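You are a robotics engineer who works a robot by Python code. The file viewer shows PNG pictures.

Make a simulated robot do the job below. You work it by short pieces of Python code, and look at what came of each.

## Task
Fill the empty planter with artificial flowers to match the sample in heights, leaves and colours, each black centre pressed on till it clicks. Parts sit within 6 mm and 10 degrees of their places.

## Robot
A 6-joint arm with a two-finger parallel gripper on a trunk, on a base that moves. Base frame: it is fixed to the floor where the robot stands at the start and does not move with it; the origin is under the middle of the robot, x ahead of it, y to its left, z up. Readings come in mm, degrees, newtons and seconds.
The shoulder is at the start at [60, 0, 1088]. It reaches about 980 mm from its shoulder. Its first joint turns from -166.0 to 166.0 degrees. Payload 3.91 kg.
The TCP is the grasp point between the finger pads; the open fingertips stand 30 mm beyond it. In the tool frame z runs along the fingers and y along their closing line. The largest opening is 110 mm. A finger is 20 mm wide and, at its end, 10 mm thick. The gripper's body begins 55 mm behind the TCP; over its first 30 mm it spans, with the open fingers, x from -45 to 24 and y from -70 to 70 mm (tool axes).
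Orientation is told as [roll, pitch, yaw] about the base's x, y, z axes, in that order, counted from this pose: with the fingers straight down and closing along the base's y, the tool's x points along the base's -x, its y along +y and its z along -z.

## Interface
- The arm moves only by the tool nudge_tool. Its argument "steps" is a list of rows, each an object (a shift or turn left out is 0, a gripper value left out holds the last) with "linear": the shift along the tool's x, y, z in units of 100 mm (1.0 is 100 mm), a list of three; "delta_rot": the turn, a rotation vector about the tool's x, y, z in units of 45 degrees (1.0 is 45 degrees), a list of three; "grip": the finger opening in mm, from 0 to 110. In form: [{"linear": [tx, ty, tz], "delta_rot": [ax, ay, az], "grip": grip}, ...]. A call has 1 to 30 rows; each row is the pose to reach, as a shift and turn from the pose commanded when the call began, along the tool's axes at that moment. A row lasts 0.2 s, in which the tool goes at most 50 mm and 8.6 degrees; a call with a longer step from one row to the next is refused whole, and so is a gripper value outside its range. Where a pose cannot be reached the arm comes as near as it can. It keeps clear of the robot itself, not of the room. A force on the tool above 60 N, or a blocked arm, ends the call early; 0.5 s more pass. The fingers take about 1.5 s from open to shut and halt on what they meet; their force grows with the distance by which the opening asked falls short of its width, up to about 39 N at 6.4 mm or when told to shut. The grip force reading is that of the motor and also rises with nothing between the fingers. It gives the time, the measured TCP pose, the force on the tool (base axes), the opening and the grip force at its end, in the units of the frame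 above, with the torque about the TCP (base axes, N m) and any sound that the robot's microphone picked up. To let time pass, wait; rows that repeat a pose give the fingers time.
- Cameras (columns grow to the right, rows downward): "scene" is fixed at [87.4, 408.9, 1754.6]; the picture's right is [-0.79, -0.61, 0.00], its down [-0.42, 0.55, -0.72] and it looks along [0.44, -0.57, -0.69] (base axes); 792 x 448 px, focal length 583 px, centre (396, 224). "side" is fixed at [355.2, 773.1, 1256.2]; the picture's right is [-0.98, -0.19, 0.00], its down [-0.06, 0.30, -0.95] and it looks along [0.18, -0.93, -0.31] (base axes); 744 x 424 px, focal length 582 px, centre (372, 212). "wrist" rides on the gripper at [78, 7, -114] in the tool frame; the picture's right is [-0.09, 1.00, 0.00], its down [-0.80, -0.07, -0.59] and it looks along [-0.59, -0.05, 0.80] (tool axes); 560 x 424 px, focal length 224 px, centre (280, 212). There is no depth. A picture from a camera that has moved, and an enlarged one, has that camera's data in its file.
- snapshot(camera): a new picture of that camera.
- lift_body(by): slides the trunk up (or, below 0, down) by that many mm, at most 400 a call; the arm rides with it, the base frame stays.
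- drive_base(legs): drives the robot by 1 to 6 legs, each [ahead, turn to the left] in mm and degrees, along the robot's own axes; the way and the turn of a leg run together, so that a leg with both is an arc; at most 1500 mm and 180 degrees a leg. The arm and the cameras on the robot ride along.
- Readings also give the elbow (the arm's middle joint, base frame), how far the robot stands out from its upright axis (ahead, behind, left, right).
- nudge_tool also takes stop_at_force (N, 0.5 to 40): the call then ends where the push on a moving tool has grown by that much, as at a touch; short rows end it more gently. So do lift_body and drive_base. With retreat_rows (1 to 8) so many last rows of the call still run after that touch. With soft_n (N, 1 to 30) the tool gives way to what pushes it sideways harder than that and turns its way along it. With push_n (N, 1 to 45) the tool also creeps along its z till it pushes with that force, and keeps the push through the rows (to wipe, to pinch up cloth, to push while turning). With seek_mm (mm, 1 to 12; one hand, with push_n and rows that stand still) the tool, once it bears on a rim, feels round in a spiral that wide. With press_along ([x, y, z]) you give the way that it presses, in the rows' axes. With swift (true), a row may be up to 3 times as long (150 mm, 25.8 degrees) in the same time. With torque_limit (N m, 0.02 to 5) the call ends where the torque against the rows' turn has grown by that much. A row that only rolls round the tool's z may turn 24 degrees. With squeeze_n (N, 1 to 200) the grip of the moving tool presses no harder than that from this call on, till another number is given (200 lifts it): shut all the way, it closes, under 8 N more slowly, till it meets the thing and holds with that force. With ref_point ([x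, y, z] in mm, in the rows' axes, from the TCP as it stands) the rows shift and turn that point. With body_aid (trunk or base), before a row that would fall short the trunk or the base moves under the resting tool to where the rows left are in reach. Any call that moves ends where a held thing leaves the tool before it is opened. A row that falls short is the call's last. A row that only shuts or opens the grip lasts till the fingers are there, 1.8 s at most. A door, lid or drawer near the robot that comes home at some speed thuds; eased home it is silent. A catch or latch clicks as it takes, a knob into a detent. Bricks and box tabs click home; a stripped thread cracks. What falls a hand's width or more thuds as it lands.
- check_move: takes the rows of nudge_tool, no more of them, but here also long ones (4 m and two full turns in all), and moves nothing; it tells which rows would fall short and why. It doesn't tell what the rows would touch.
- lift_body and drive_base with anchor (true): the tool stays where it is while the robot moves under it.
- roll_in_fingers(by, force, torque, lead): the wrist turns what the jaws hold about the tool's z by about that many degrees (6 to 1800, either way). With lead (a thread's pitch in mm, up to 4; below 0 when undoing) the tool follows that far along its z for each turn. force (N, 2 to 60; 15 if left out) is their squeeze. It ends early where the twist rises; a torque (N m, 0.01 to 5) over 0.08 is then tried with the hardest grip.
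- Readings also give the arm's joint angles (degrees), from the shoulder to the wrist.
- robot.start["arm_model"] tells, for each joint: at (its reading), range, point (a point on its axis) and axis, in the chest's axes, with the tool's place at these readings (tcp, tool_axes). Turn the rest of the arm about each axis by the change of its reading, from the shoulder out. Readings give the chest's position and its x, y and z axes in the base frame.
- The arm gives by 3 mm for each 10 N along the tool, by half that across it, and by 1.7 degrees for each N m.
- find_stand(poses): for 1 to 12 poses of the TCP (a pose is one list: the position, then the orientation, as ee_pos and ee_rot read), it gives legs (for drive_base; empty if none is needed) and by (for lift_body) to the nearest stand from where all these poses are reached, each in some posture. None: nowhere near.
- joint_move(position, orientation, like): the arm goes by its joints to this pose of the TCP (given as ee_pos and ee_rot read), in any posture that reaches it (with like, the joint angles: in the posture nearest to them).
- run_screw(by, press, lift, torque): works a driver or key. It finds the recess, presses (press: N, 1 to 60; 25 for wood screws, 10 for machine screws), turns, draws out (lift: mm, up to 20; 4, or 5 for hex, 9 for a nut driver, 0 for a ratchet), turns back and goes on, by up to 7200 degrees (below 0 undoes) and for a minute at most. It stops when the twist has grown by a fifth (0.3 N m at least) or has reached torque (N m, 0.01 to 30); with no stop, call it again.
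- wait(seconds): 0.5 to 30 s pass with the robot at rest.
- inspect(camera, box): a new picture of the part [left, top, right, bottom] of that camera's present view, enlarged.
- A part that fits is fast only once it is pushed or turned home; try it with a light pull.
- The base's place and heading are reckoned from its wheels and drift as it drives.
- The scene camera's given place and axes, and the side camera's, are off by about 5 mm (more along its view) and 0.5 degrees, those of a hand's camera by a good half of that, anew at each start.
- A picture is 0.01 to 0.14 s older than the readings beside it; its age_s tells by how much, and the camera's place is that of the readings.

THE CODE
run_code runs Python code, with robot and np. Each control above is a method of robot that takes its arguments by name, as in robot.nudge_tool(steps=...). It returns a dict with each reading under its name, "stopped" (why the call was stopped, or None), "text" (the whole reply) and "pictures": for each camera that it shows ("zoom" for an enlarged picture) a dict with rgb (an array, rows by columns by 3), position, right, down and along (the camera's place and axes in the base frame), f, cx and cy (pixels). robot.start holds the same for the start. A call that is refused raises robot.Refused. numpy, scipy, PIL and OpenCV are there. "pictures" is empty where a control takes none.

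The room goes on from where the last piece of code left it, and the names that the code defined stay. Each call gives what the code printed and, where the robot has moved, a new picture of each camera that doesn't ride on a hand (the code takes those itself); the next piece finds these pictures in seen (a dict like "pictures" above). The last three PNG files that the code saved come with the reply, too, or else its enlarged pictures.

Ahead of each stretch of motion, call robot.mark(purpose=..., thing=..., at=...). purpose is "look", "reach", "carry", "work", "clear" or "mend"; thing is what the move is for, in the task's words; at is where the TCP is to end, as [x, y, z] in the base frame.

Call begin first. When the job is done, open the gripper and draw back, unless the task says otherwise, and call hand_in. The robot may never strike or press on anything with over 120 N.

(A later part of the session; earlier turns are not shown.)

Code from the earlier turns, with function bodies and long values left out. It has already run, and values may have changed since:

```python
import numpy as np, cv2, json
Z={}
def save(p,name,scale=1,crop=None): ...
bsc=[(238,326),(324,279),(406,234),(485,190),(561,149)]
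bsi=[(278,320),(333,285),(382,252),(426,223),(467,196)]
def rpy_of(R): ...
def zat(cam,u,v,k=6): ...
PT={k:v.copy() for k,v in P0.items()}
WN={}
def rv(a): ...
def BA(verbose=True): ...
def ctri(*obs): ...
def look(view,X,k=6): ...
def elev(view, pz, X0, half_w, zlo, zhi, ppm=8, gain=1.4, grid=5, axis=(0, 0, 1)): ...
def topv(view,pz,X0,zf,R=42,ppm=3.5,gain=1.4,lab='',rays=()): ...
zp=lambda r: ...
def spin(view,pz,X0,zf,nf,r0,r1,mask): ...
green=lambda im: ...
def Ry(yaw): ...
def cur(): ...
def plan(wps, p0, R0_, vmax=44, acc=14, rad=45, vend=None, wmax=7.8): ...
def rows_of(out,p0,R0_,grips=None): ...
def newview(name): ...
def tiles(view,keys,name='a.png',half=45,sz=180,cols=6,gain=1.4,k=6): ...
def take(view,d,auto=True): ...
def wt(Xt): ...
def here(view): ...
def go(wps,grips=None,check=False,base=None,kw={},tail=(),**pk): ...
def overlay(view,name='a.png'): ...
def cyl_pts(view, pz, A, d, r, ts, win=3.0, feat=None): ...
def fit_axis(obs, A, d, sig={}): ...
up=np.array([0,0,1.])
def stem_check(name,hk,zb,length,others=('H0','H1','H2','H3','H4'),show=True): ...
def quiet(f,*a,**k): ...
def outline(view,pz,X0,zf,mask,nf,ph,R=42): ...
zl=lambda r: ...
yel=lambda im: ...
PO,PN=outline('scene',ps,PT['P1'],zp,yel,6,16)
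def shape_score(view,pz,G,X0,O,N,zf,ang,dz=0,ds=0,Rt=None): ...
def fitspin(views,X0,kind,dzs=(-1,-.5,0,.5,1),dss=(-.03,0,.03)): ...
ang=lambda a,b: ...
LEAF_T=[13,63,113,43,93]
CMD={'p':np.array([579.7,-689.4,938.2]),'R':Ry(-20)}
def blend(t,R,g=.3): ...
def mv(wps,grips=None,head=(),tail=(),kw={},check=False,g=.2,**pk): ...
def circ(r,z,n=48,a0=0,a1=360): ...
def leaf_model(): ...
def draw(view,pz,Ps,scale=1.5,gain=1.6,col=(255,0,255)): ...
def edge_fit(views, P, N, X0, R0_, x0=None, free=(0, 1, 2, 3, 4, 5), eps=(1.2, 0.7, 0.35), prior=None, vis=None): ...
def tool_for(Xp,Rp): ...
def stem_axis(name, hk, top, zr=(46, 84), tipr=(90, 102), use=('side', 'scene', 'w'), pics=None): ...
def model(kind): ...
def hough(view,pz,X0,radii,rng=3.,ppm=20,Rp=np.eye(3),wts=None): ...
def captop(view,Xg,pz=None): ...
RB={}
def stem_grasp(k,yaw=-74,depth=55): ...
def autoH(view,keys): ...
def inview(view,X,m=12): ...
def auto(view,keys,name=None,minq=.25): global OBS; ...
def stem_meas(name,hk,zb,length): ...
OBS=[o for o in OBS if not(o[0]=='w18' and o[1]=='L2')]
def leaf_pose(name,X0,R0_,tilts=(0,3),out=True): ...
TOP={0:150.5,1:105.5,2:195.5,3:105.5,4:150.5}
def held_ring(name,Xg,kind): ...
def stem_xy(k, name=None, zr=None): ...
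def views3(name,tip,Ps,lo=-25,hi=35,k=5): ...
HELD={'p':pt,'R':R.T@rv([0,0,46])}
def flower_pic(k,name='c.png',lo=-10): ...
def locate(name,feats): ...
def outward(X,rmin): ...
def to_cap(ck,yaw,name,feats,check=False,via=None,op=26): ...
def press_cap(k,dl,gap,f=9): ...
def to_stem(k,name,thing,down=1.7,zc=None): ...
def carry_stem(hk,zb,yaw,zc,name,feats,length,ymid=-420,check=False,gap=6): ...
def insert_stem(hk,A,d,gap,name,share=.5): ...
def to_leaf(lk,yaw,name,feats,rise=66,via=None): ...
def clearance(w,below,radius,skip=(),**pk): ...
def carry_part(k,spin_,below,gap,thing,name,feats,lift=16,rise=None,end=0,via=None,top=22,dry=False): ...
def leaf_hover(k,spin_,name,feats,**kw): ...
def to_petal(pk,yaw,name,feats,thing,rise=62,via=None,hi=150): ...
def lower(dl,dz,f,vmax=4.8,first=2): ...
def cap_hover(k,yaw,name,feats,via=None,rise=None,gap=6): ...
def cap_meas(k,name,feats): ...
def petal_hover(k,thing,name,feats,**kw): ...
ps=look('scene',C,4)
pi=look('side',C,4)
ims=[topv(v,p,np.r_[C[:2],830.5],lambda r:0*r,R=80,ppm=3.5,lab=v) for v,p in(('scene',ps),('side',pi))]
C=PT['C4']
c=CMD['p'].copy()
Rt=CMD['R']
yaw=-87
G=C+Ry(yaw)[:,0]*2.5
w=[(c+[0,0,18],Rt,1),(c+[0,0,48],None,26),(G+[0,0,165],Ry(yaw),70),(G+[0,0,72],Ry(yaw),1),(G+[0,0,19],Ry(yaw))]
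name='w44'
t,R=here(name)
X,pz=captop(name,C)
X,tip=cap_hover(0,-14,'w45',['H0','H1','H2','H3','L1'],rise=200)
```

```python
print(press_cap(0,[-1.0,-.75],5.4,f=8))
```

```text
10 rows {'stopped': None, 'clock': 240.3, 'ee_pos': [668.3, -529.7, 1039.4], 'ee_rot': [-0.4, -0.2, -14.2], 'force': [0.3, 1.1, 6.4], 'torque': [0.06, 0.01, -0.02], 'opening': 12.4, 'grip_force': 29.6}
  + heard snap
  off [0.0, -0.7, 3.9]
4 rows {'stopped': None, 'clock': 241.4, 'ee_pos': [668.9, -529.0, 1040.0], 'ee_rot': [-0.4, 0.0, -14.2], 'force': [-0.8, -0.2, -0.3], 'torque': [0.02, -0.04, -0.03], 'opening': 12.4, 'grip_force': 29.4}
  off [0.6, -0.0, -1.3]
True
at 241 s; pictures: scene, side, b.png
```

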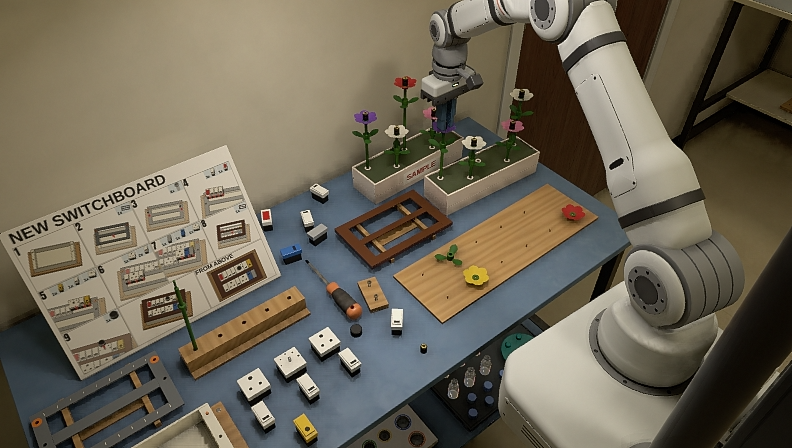

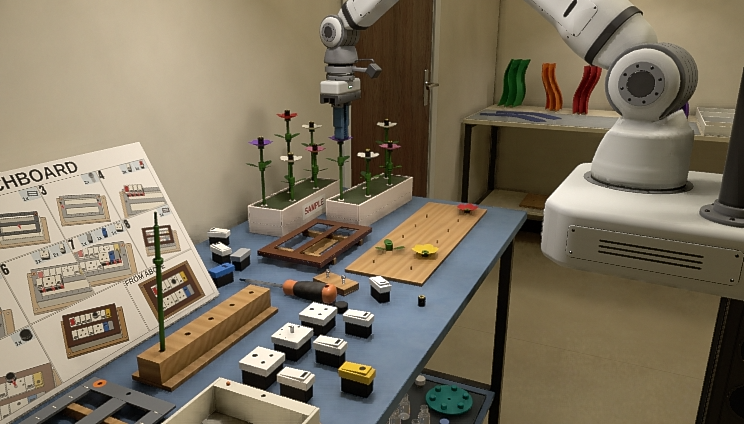

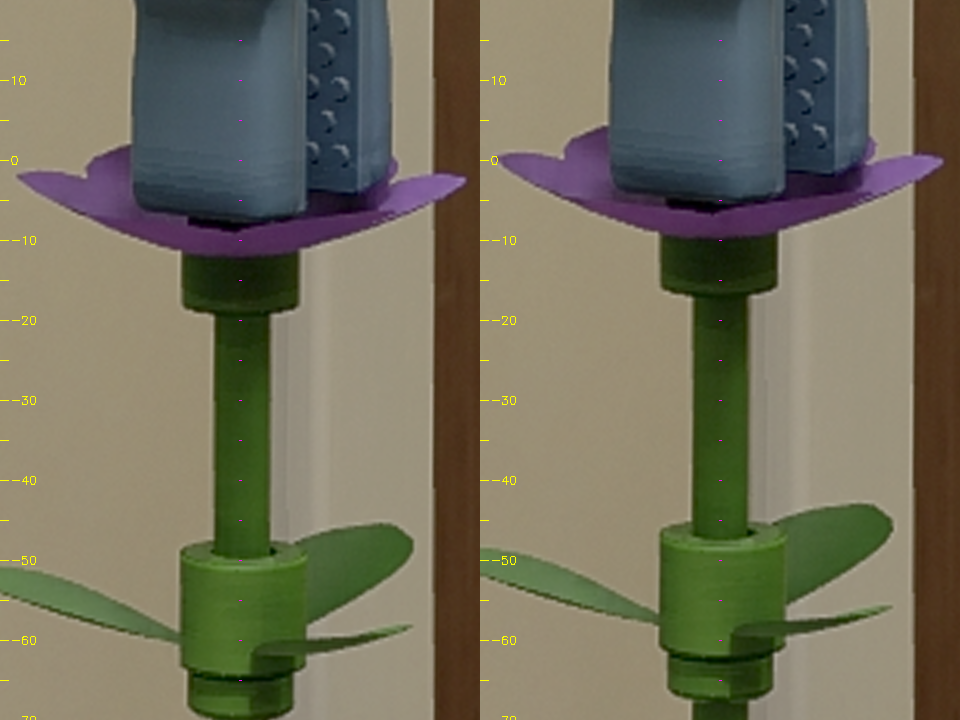

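```python
DONE=[3,1,4,0];THING='tall stem'
c=CMD['p'].copy();Rt=CMD['R']
robot.mark(purpose='clear',thing='black centre',at=(c+[0,0,40]).tolist())
mv([(c+[0,0,-2.1],Rt)],vmax=3,acc=3,tail=[17.5],g=.3)
RB[0]=ctri(('scene',Z['rack_sc'],*bsc[0]),('side',Z['rack_si'],*bsi[0]))[0]
g_,Rg,d=stem_grasp(0,yaw=-50);c=CMD['p'].copy()
w=[(c+[0,0,16],Rt,1),(c+[0,0,55],None,35),(g_+d*108,Rg,42),(g_+d*62,Rg,1),(g_,Rg)]
p0,R_=CMD['p'],CMD['R'];txt=robot.check_move(steps=rows_of(plan(w,p0,R_,vmax=48,acc=13),p0,R_))['text'];print(txt);assert 'every row' in txt
robot.mark(purpose='reach',thing=THING,at=g_.tolist())
mv(w,grips=[(1.3,28)],vmax=48,acc=13,tail=[0],kw=dict(squeeze_n=28))
newview('w46');pf=zat('wrist',280,185,3);save((255*(pf['rgb']/255.)**(1/1.6)).astype(np.uint8),'a.png',1.2);save(look('side',PT['T0']-[0,0,45],4),'b.png');flower_pic(0)
```

```text
3 rows {'stopped': None, 'clock': 242.7, 'ee_pos': [667.8, -529.4, 1038.8], 'ee_rot': [-0.4, -0.1, -14.2], 'force': [0.3, 0.1, 0.6], 'torque': [-0.01, 0.02, 0.0], 'opening': 17.5, 'grip_force': 0.0}
  off [-0.5, -0.4, -0.4]
every row is in reach
25 rows {'stopped': None, 'clock': 249.0, 'ee_pos': [753.7, 139.3, 1008.5], 'ee_rot': [2.6, 0.2, -50.0], 'force': [-0.8, -0.1, -0.3], 'torque': [-0.16, 0.03, 0.02], 'opening': 6.3, 'grip_force': 29.7}
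  off [-0.5, 0.6, -0.2]
w46 tool [752.63, 138.91, 1008.1] [2.56, 0.01, -49.68] 0.02
at 249 s; pictures: scene, side, a.png, b.png, c.png
```

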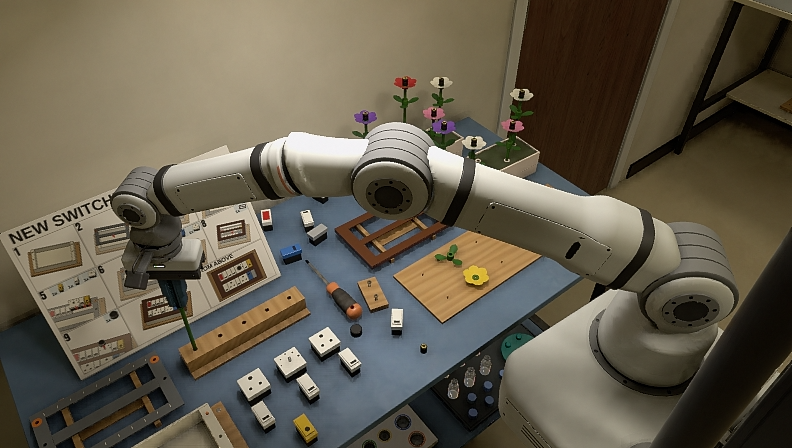

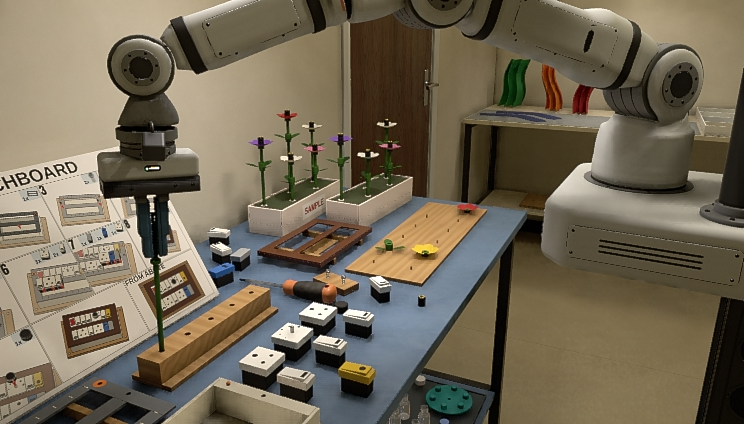

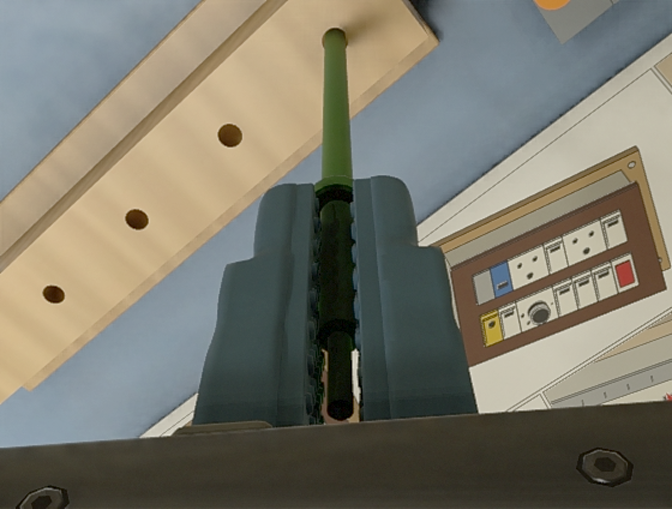

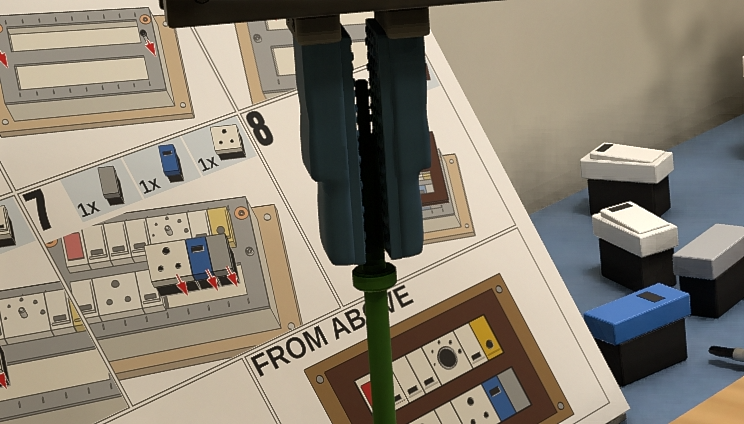

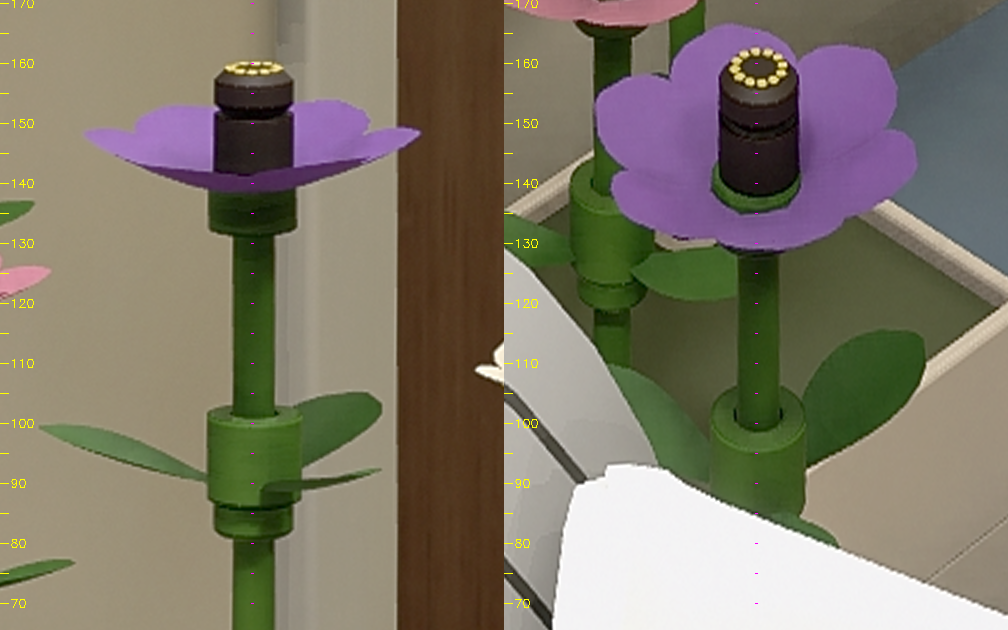

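```python
h=PT['H2'];c=CMD['p'].copy();d=-CMD['R'][:,2];zb=202;hv=h+[0,0,zb+6];zc=1243
mid=c+(h-c)*((-380-c[1])/(h[1]-c[1]));mid[2]=zc
w=[(c+d*42,CMD['R'],1),(c+d*90,None,45),(mid,None,110),([h[0],h[1],zc],Ry(-17),42),(hv,Ry(-17))]
print(clearance(w,zb,4));p0,R_=CMD['p'],CMD['R'];rows=rows_of(plan(w,p0,R_,vmax=48,acc=13),p0,R_);txt=robot.check_move(steps=rows[:30])['text'];print(len(rows),txt)
assert 'every row' in txt and len(rows)<=30 and min(clearance(w,zb,4).values())>12
robot.mark(purpose='carry',thing=THING,at=[h[0],h[1],h[2]+zb-32])
mv(w,vmax=48,acc=13);newview('w47');locate('w47',['H0','H1','H2','H3','H4','L1']);A,d=stem_meas('w47','H2',zb,150)
```

```text
{3: np.float64(32.0), 1: np.float64(32.1), 4: np.float64(79.8), 0: np.float64(20.9)}
28 every row is in reach
28 rows {'stopped': None, 'clock': 255.0, 'ee_pos': [635.4, -645.3, 1068.5], 'ee_rot': [-0.2, 0.2, -17.2], 'force': [0.0, 0.1, 1.1], 'torque': [0.01, 0.01, -0.02], 'opening': 6.2, 'grip_force': 29.4}
  off [-0.4, -1.3, -0.1]
w47 tool [635.75, -644.77, 1068.97] [-0.12, 0.25, -17.06] 0.044
H0 [-0.0, 0.1] 0.77 H1 [2.0, -2.4] 0.25 H2 [0.0, -0.0] 1.56 H3 [0.0, 0.1] 1.09 H4 [0.3, -0.4] 0.73 L1 out 
scene [0.05, 0.07, 3.52, 3.46, -0.02, 0.0, -0.07, -0.03, -0.01, 0.02] w 7.0
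side [0.03, -0.41, -0.06, -0.03, 3.42, 2.15, 0.03, 0.05, -0.04, 0.04] w 7.17
w47 [0.03, -0.01, -0.0, -0.07, -0.01, 0.02, 0.01, -0.01, 0.0, 0.03] w 7.07
bottom [637.71, -645.88, 867.08] lean [-0.36, 0.16, 57.3] in tool [ -3.   -0.2 202. ] [  0.6  -0.1 -57.3] hole-bottom [-1.86, 1.86, -6.53] tool [ 635.8 -644.7 1069.1] [ -0.1   0.2 -17. ] cmd [ 635.8 -644.3 1068.5]
at 255 s; pictures: scene, side, a.png, b.png
```

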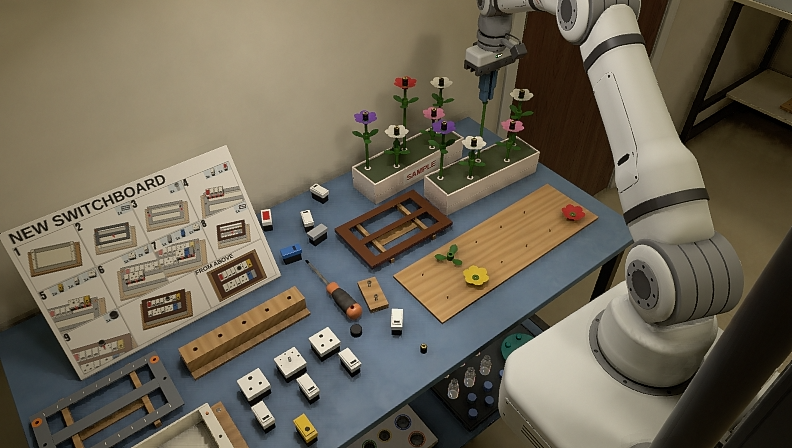

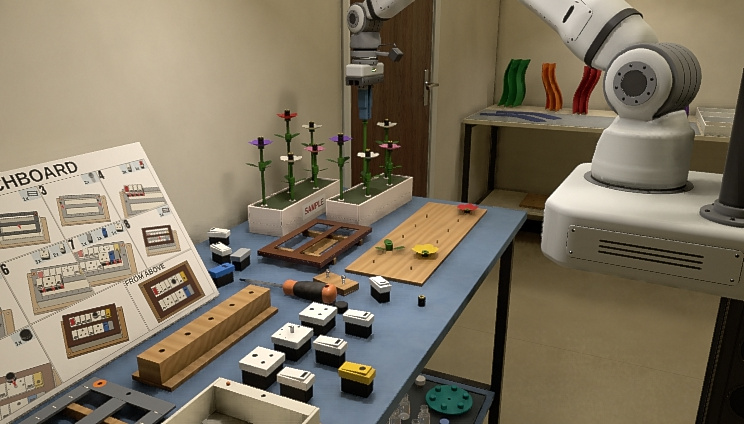

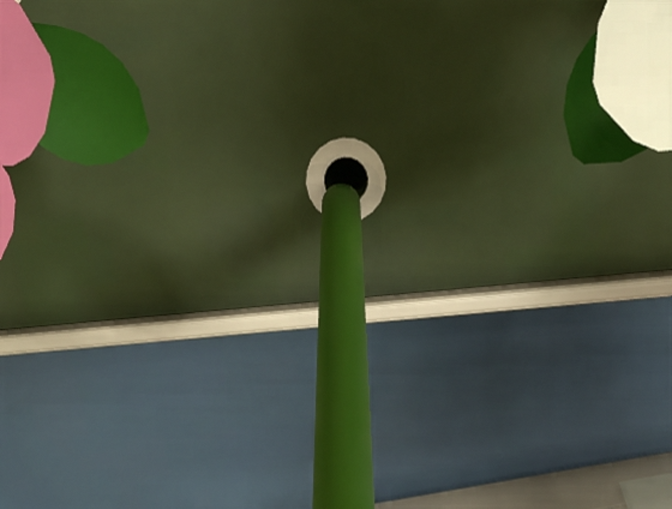

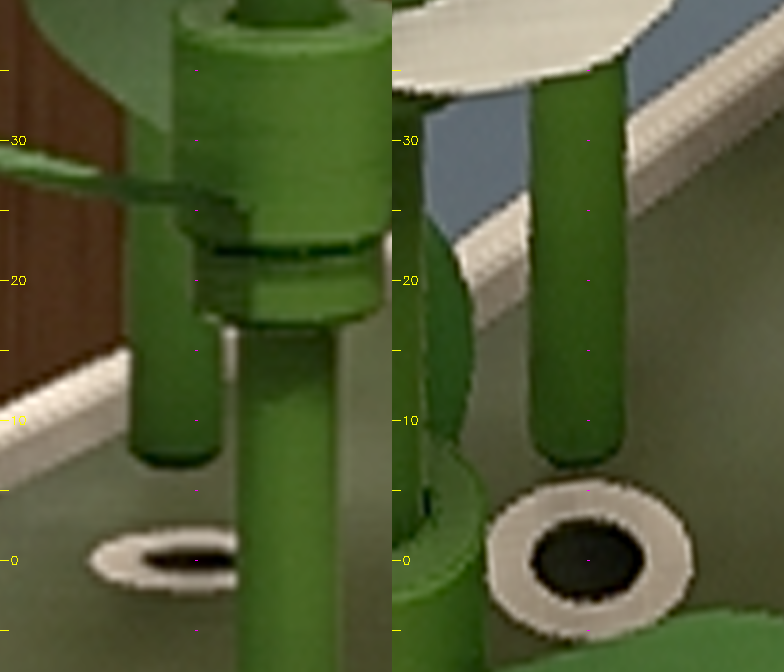

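```python
r=insert_stem('H2',A,up,6.6,'w47',share=.3)
```

```text
shift [-1.8  1.7  0. ]
14 rows {'stopped': "stopped in row 6: the force on the tool changed by as much as was asked; the commanded pose now lies on the row's line, as far along as the tool got", 'clock': 256.6, 'ee_pos': [633.5, -643.0, 1061.6], 'ee_rot': [-0.2, 0.3, -17.2], 'force': [-0.3, -0.4, -0.3], 'torque': [-0.02, -0.04, -0.01], 'opening': 6.2, 'grip_force': 29.3}
  + stopped in row 6 the force on the tool changed by as much as was asked; the commanded pose now lies on the row's line, as far along as the tool got
at 257 s; pictures: scene, side, a.png
```

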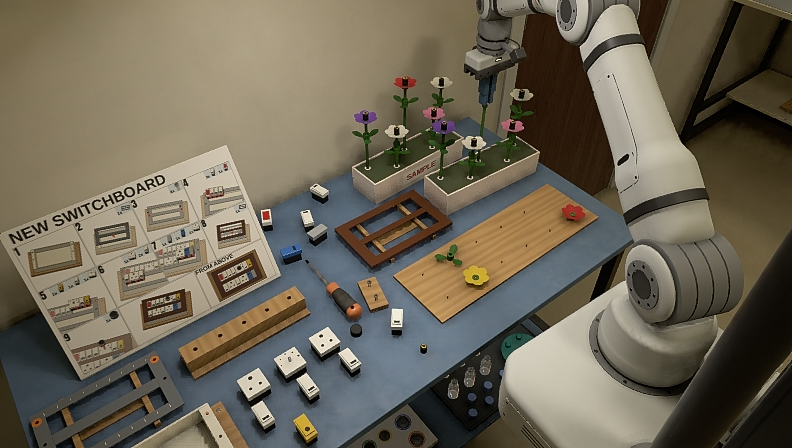

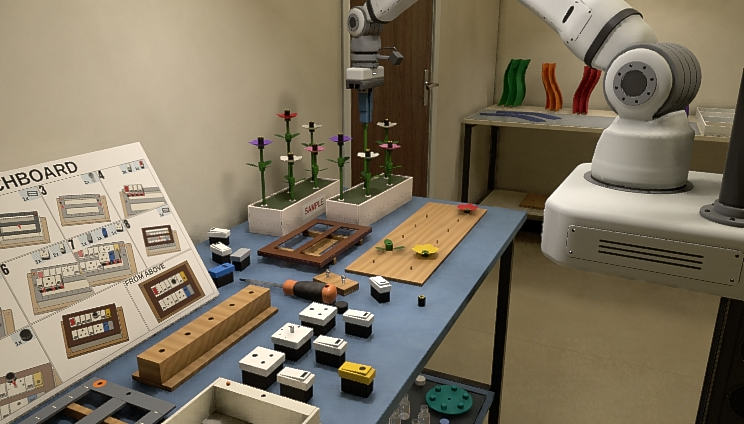

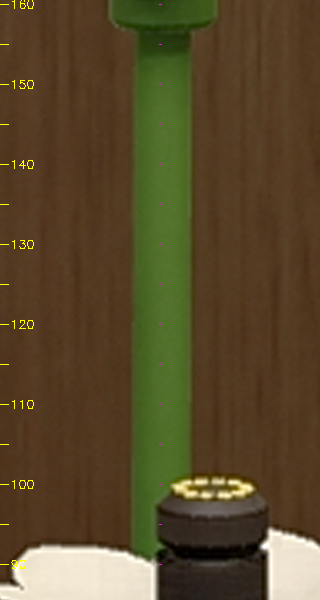

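```python
newview('w48');locate('w48',['H2','H3']);A,d=stem_meas('w48','H2',zb,150)
```

```text
w48 tool [635.02, -642.28, 1060.69] [-0.17, 0.31, -17.03] 0.028
H2 [0.0, 0.0] 1.51 H3 [0.0, 0.0] 1.24 
scene [-0.11, 0.05, -0.07, 3.82, -1.3, -0.01, -0.03, -0.05, -0.04, -0.08] w 7.05
side [0.27, -0.52, -1.7, 0.41, 0.51, 3.25, 0.06, -0.02, 0.02, 0.06] w 6.82
w48 [-0.3, 0.02, 0.03, 0.03, 0.04, 0.01, 0.03, -0.0, 0.02, -0.02] w 7.05
bottom [636.02, -643.77, 858.77] lean [-0.3, 0.3, 57.3] in tool [ -2.9  -0.4 202. ] [  0.7   0.  -57.3] hole-bottom [-0.17, -0.26, 1.75] tool [ 634.7 -642.3 1060.8] [ -0.2   0.4 -17. ] cmd [ 633.9 -642.5 1061.7]
at 257 s; pictures: a.png, b.png
```

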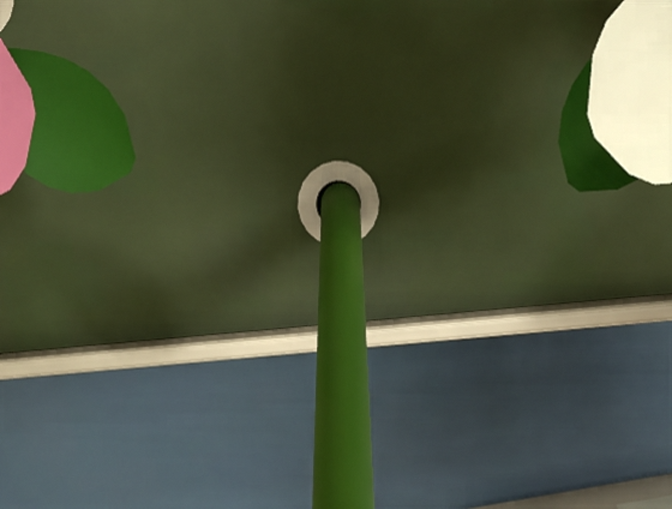

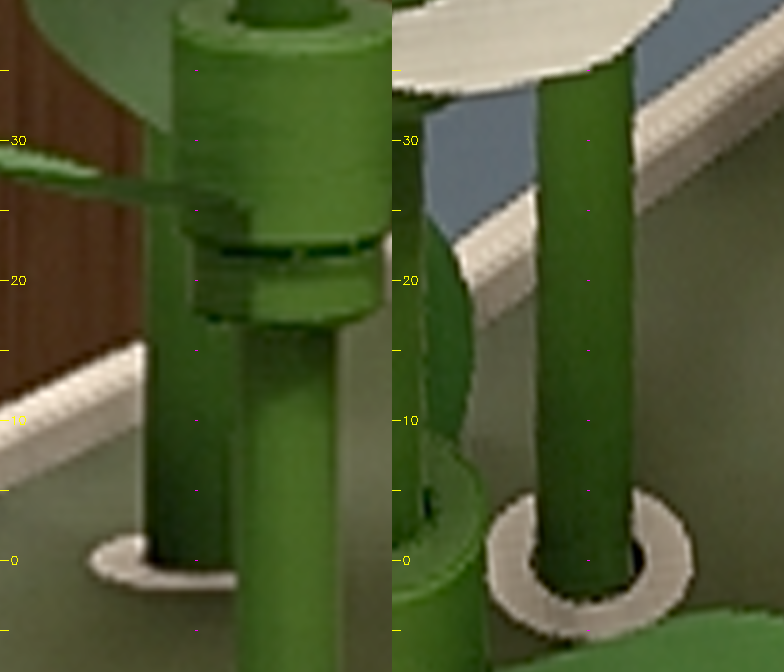

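```python
robot.mark(purpose='work',thing=THING,at=(CMD['p']-[0,0,31]).tolist())
CMD['p'][2]=1061.1
r=lower([-.15,-.2],32,6)
top=TOP[2];h=PT['H2'];si=look('side',h+[0,0,top-70]);save(elev('side',si,h,20,top-110,top-35,ppm=8)[0],'a.png')
```

```text
11 rows {'stopped': None, 'clock': 259.2, 'ee_pos': [634.9, -643.6, 1030.8], 'ee_rot': [0.0, -0.1, -16.8], 'force': [0.4, -0.5, 1.9], 'torque': [-0.17, -0.05, 0.03], 'opening': 6.2, 'grip_force': 29.3}
  off [1.1, -0.9, 1.7]
at 259 s; pictures: scene, side, a.png
```

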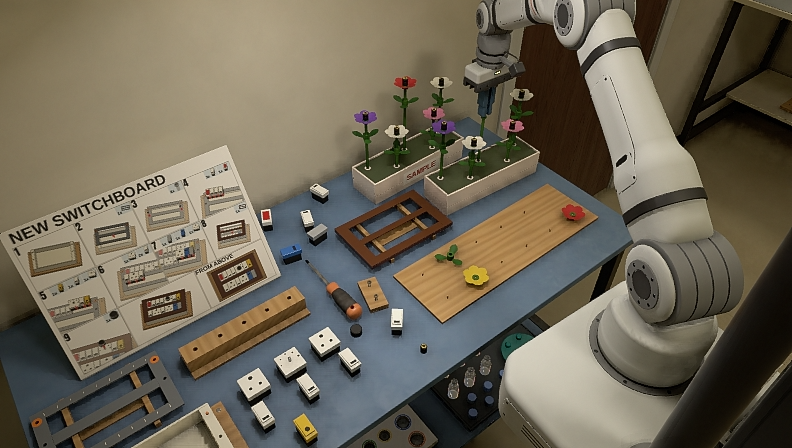

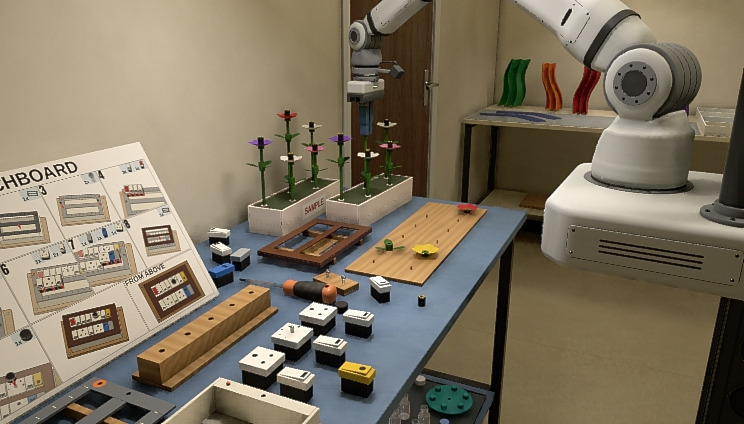

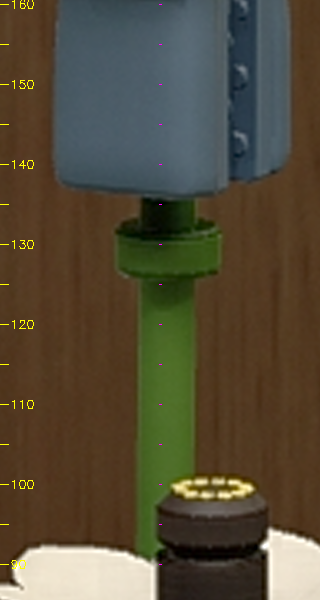

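```python
CMD['p'][2]+=.4;blend(np.r_[cur()[0][:2],CMD['p'][2]],cur()[1],.3)
def to_leaf(lk,yaw,name,feats,rise=66,via=None,dz=26.3):
    L=PT[lk];c=CMD['p'].copy();Rt=CMD['R']
    w=[(c+[0,0,rise-6],Rt,1),(c+[0,0,rise+24],None,28)]+(via or [])+[(L+[0,0,165],Ry(yaw),60),(L+[0,0,48],Ry(yaw),1),(L+[0,0,dz],Ry(yaw))]
    cl=clearance(w,32,26);print(cl);assert min(cl.values())>10
    robot.mark(purpose='reach',thing='leaves',at=(L+[0,0,dz]).tolist())
    mv(w,head=[21],tail=[0],vmax=44,acc=10,kw=dict(squeeze_n=15))
    newview(name);t,R=locate(name,feats);L=PT[lk];X,Rm=leaf_pose(name,L,rv([0,0,46]));X,pt,s=held_ring(name,L,'L');print('tool',t,rpy_of(R),'hub in tool',pt,s,'cmd',CMD['p'])
    HELD['p']=pt;HELD['R']=R.T@rv([0,0,46]);save(elev('side',look('side',L),L,40,-20,15,ppm=12)[0],'c.png');return Rm
Rm=to_leaf('L1',-14,'w49',['P1','C3','P5'])
```

```text
{3: np.float64(36.0), 1: np.float64(36.0), 4: np.float64(58.3), 0: np.float64(23.9)}
22 rows {'stopped': None, 'clock': 265.1, 'ee_pos': [529.4, -367.4, 847.0], 'ee_rot': [0.1, 0.2, -13.9], 'force': [0.4, 0.4, -0.4], 'torque': [-0.01, -0.01, 0.0], 'opening': 14.5, 'grip_force': 13.8}
  off [0.1, -1.0, 0.5]
w49 tool [527.97, -366.34, 845.94] [0.16, 0.32, -13.64] 0.016
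P1 [-0.1, 0.0] 1.84 C3 out P5 out 
leaf [ 528.5 -366.8  821.7] [-0.8 -0.5  1.5 -2.  -0.9  0.8] 1.08 axis [-0.9  2.  57.3] in tool [-0.2 -0.2 24.3] [  1.7   1.8 -57.2]
tool [ 528.4 -366.7  845.9] [  0.2   0.3 -13.6] hub in tool [-0.5 -0.4 25.7] 1.3734307075175205 cmd [ 529.3 -366.6  846.6]
at 265 s; pictures: scene, side, a.png, b.png, c.png
```

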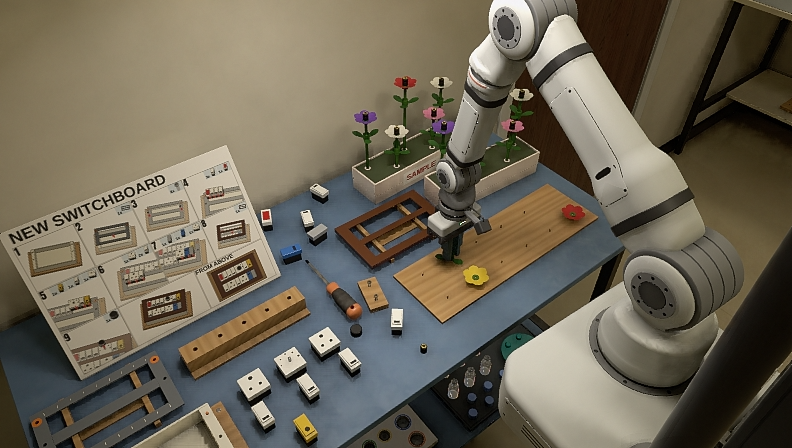

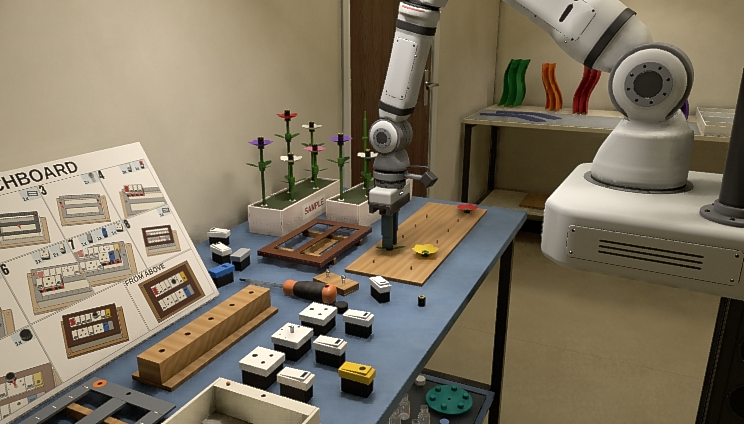

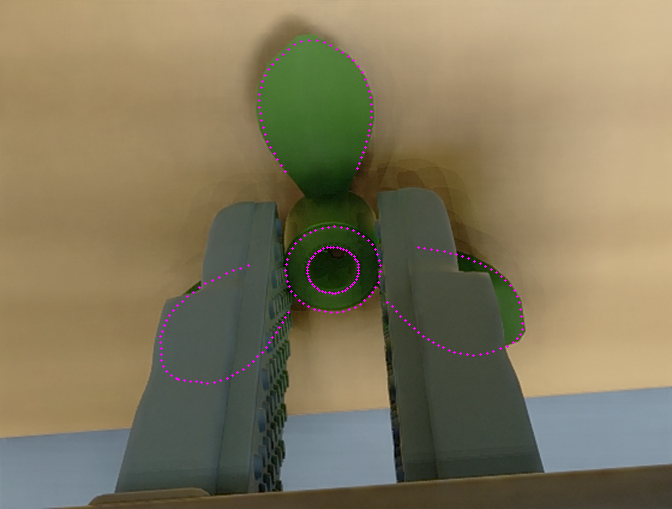

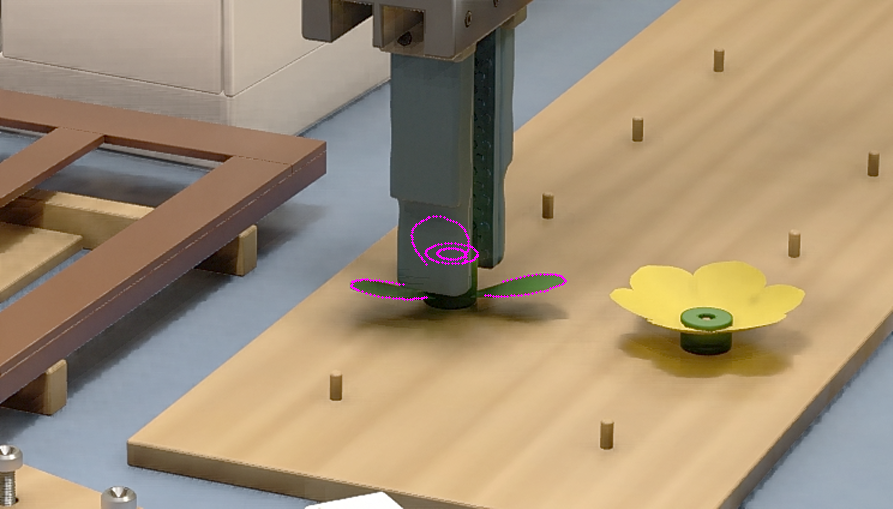

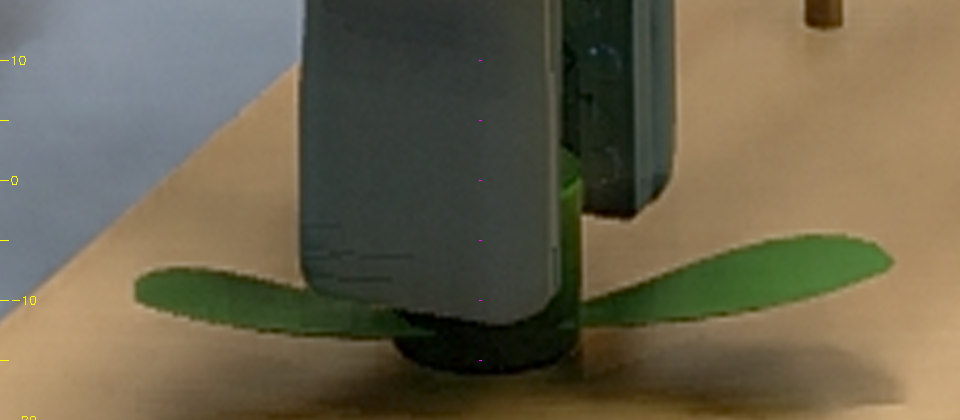

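```python
HELD['p']=np.array([-.3,-.4,25.3])
X,tip=leaf_hover(2,LEAF_T[2]-120,'w50',['H0','H1','H2','H3','H4'])
```

```text
to [ 636.1 -643.7 1100.3] [  0.2   0.3 -66.6]
clear {3: np.float64(83.3), 1: np.float64(83.3), 4: np.float64(54.1), 0: np.float64(51.8)}
18 rows {'stopped': None, 'clock': 269.2, 'ee_pos': [637.1, -643.6, 1098.8], 'ee_rot': [0.5, 0.5, -66.4], 'force': [0.1, -0.4, -0.9], 'torque': [-0.02, 0.01, 0.0], 'opening': 14.5, 'grip_force': 14.1}
  off [1.0, 0.1, -1.5]
w50 tool [635.0, -642.67, 1098.6] [0.42, 0.56, -66.33] 0.039
H0 [-0.2, 0.0] 1.3 H1 [2.0, -0.4] 0.92 H2 [-0.1, 0.0] 1.51 H3 [-0.3, 0.3] 1.17 H4 [0.2, 0.0] 0.91 
tool [ 635.5 -643.3 1099.5] [  0.4   0.4 -66.3] cmd [ 636.3 -643.7 1100. ] tip [ 635.9 -643.9 1055.8]
hub-tip [-0.37, 0.36, 18.38] [-0.4 -0.2 25.3] 1.5040943500102673
{'side': ([-0.5, -0.5, -0.5, -0.5, -0.5, -0.5, -0.5, -0.53, -0.48, -0.45, -0.48, -0.48, -0.55], [-0.98, -0.19]), 'scene': ([-0.45, -0.5, -0.5, -0.48, -0.45, -0.45, -0.48, -0.5, -0.43, -0.48, -0.5, -0.43, 3.05], [-0.88, -0.47])}
at 269 s; pictures: scene, side, a.png, b.png
```

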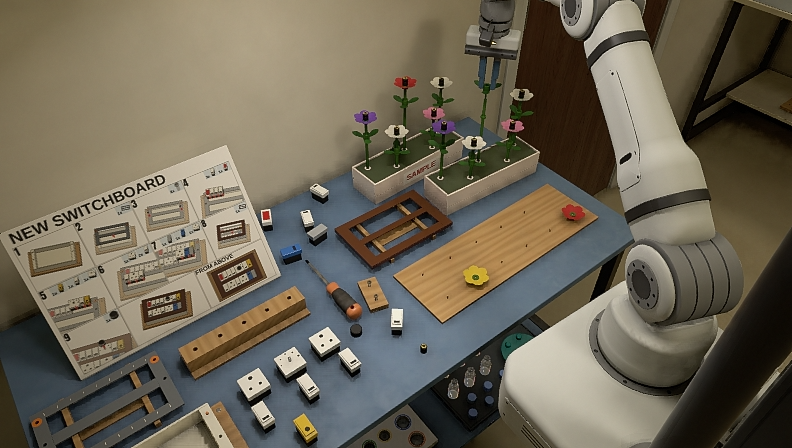

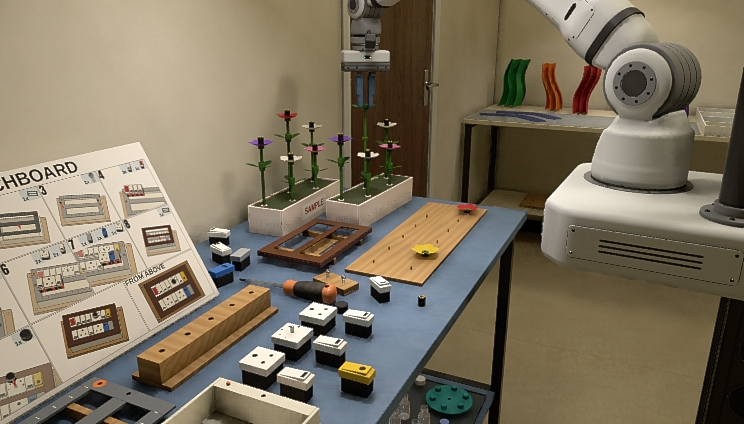

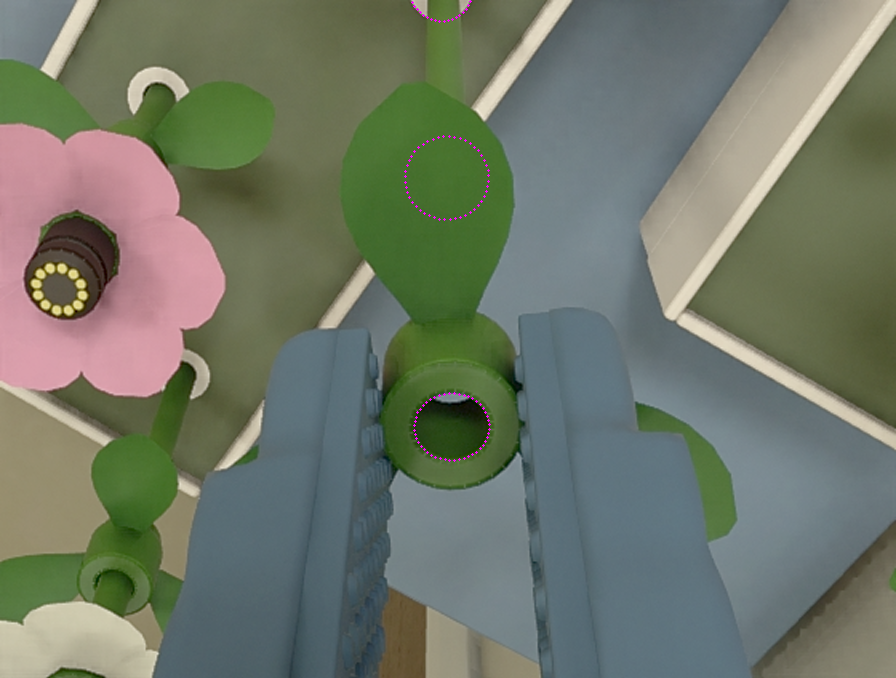

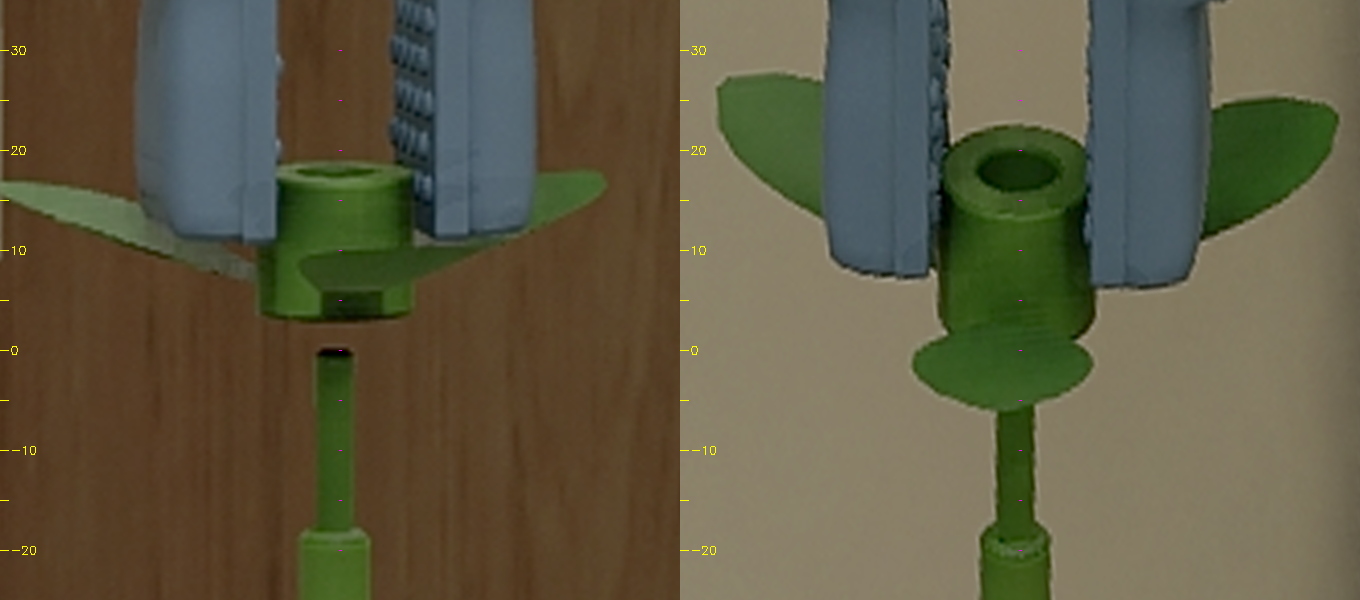

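```python
OBS=[o for o in OBS if not(o[0]=='w50' and o[1] in('H1','H4'))];BA(False)
r=lower([0,0],67.1,3);flower_pic(2)
```

```text
18 rows {'stopped': None, 'clock': 273.1, 'ee_pos': [636.1, -644.2, 1033.0], 'ee_rot': [0.5, 0.5, -66.4], 'force': [0.2, 0.0, 0.7], 'torque': [0.03, -0.01, 0.01], 'opening': 14.5, 'grip_force': 13.9}
  off [-0.2, -0.5, 0.1]
at 273 s; pictures: scene, side, c.png
```

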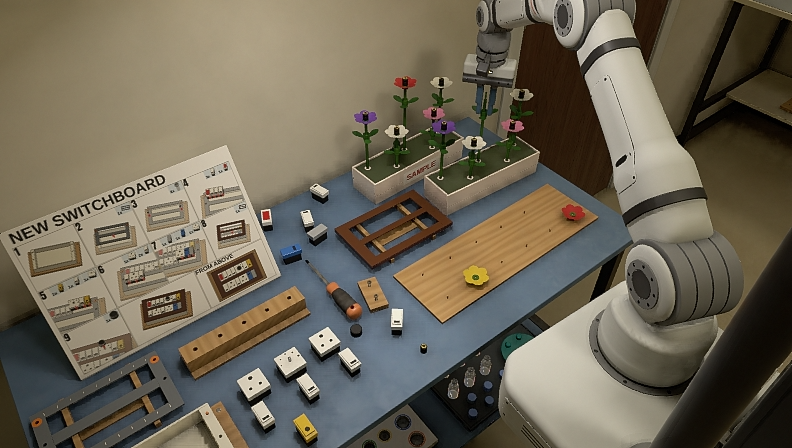

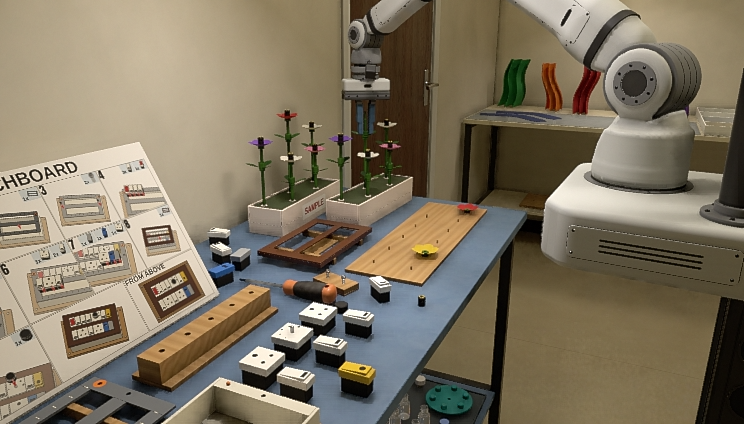

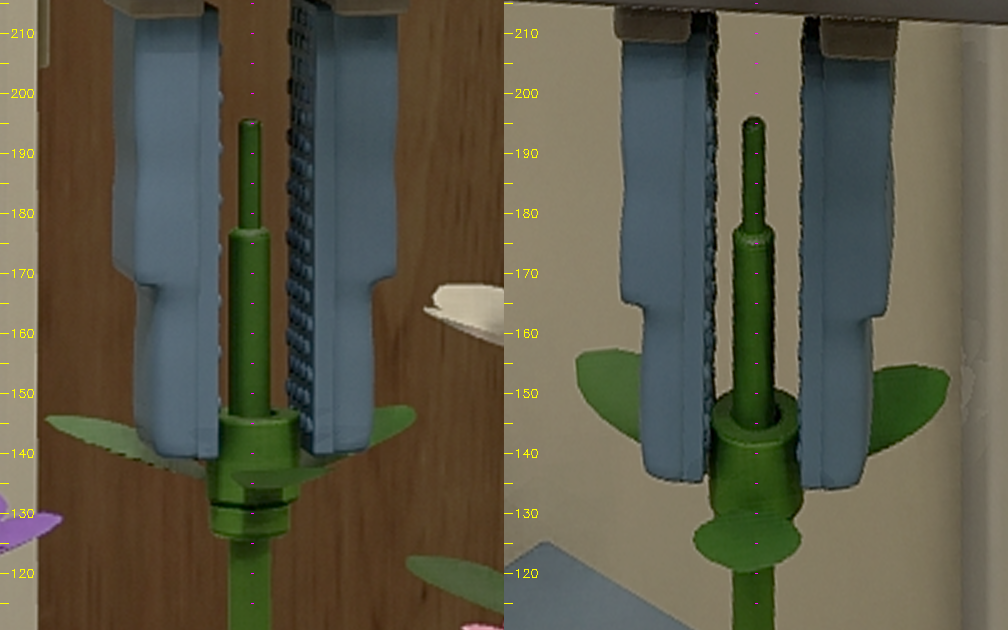

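```python
Pp=PT['P5'];c=CMD['p'].copy();Rt=CMD['R'];yaw=-44
w=[(c+[0,0,58],Rt,1),(c+[0,0,88],None,28),(Pp+[0,0,200],Ry(yaw),70),(Pp+[0,0,55],Ry(yaw),1),(Pp+[0,0,27.8],Ry(yaw))]
cl=clearance(w,32,45);print(cl);assert min(cl.values())>10
robot.mark(purpose='reach',thing='red petals',at=(Pp+[0,0,28]).tolist())
mv(w,head=[18.3],grips=[(1.5,64)],tail=[0],vmax=46,acc=11,kw=dict(squeeze_n=7))
name='w51';newview(name);WN[name]=np.zeros(6);t,R=here(name)
X,pt,s=held_ring(name,Pp,'P');print('tool',t,rpy_of(R),'hub in tool',pt,s,'moved',X-Pp,'cmd',CMD['p'])
HELD['p']=pt;HELD['R']=R.T@rv([0,0,16]);q=np.c_[PO,zp(np.hypot(*PO.T))+.5]@rv([0,0,16]).T
save(draw(name,look(name,Pp,3.5),np.vstack([circ(7.3,-.3)[0]+X,q+X]),scale=1.2),'a.png');flower_pic(2)
```

```text
{3: np.float64(30.5), 1: np.float64(30.5), 4: np.float64(45.3), 0: np.float64(45.6)}
21 rows {'stopped': None, 'clock': 279.4, 'ee_pos': [374.8, -657.4, 842.0], 'ee_rot': [0.0, -0.1, -44.3], 'force': [0.2, -1.2, -0.3], 'torque': [0.01, -0.01, -0.05], 'opening': 49.3, 'grip_force': 9.7}
  off [-0.2, 0.1, -0.7]
w51 tool [374.22, -656.37, 842.97] [-0.05, -0.05, -44.04] 0.041
tool [ 374.2 -656.4  843. ] [ -0.  -0. -44.] hub in tool [-1.6 -0.3 28. ] 1.869163841721794 moved [ 0.1 -0.2  0. ] cmd [ 375.  -657.5  842.6]
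at 279 s; pictures: scene, side, a.png, c.png
```

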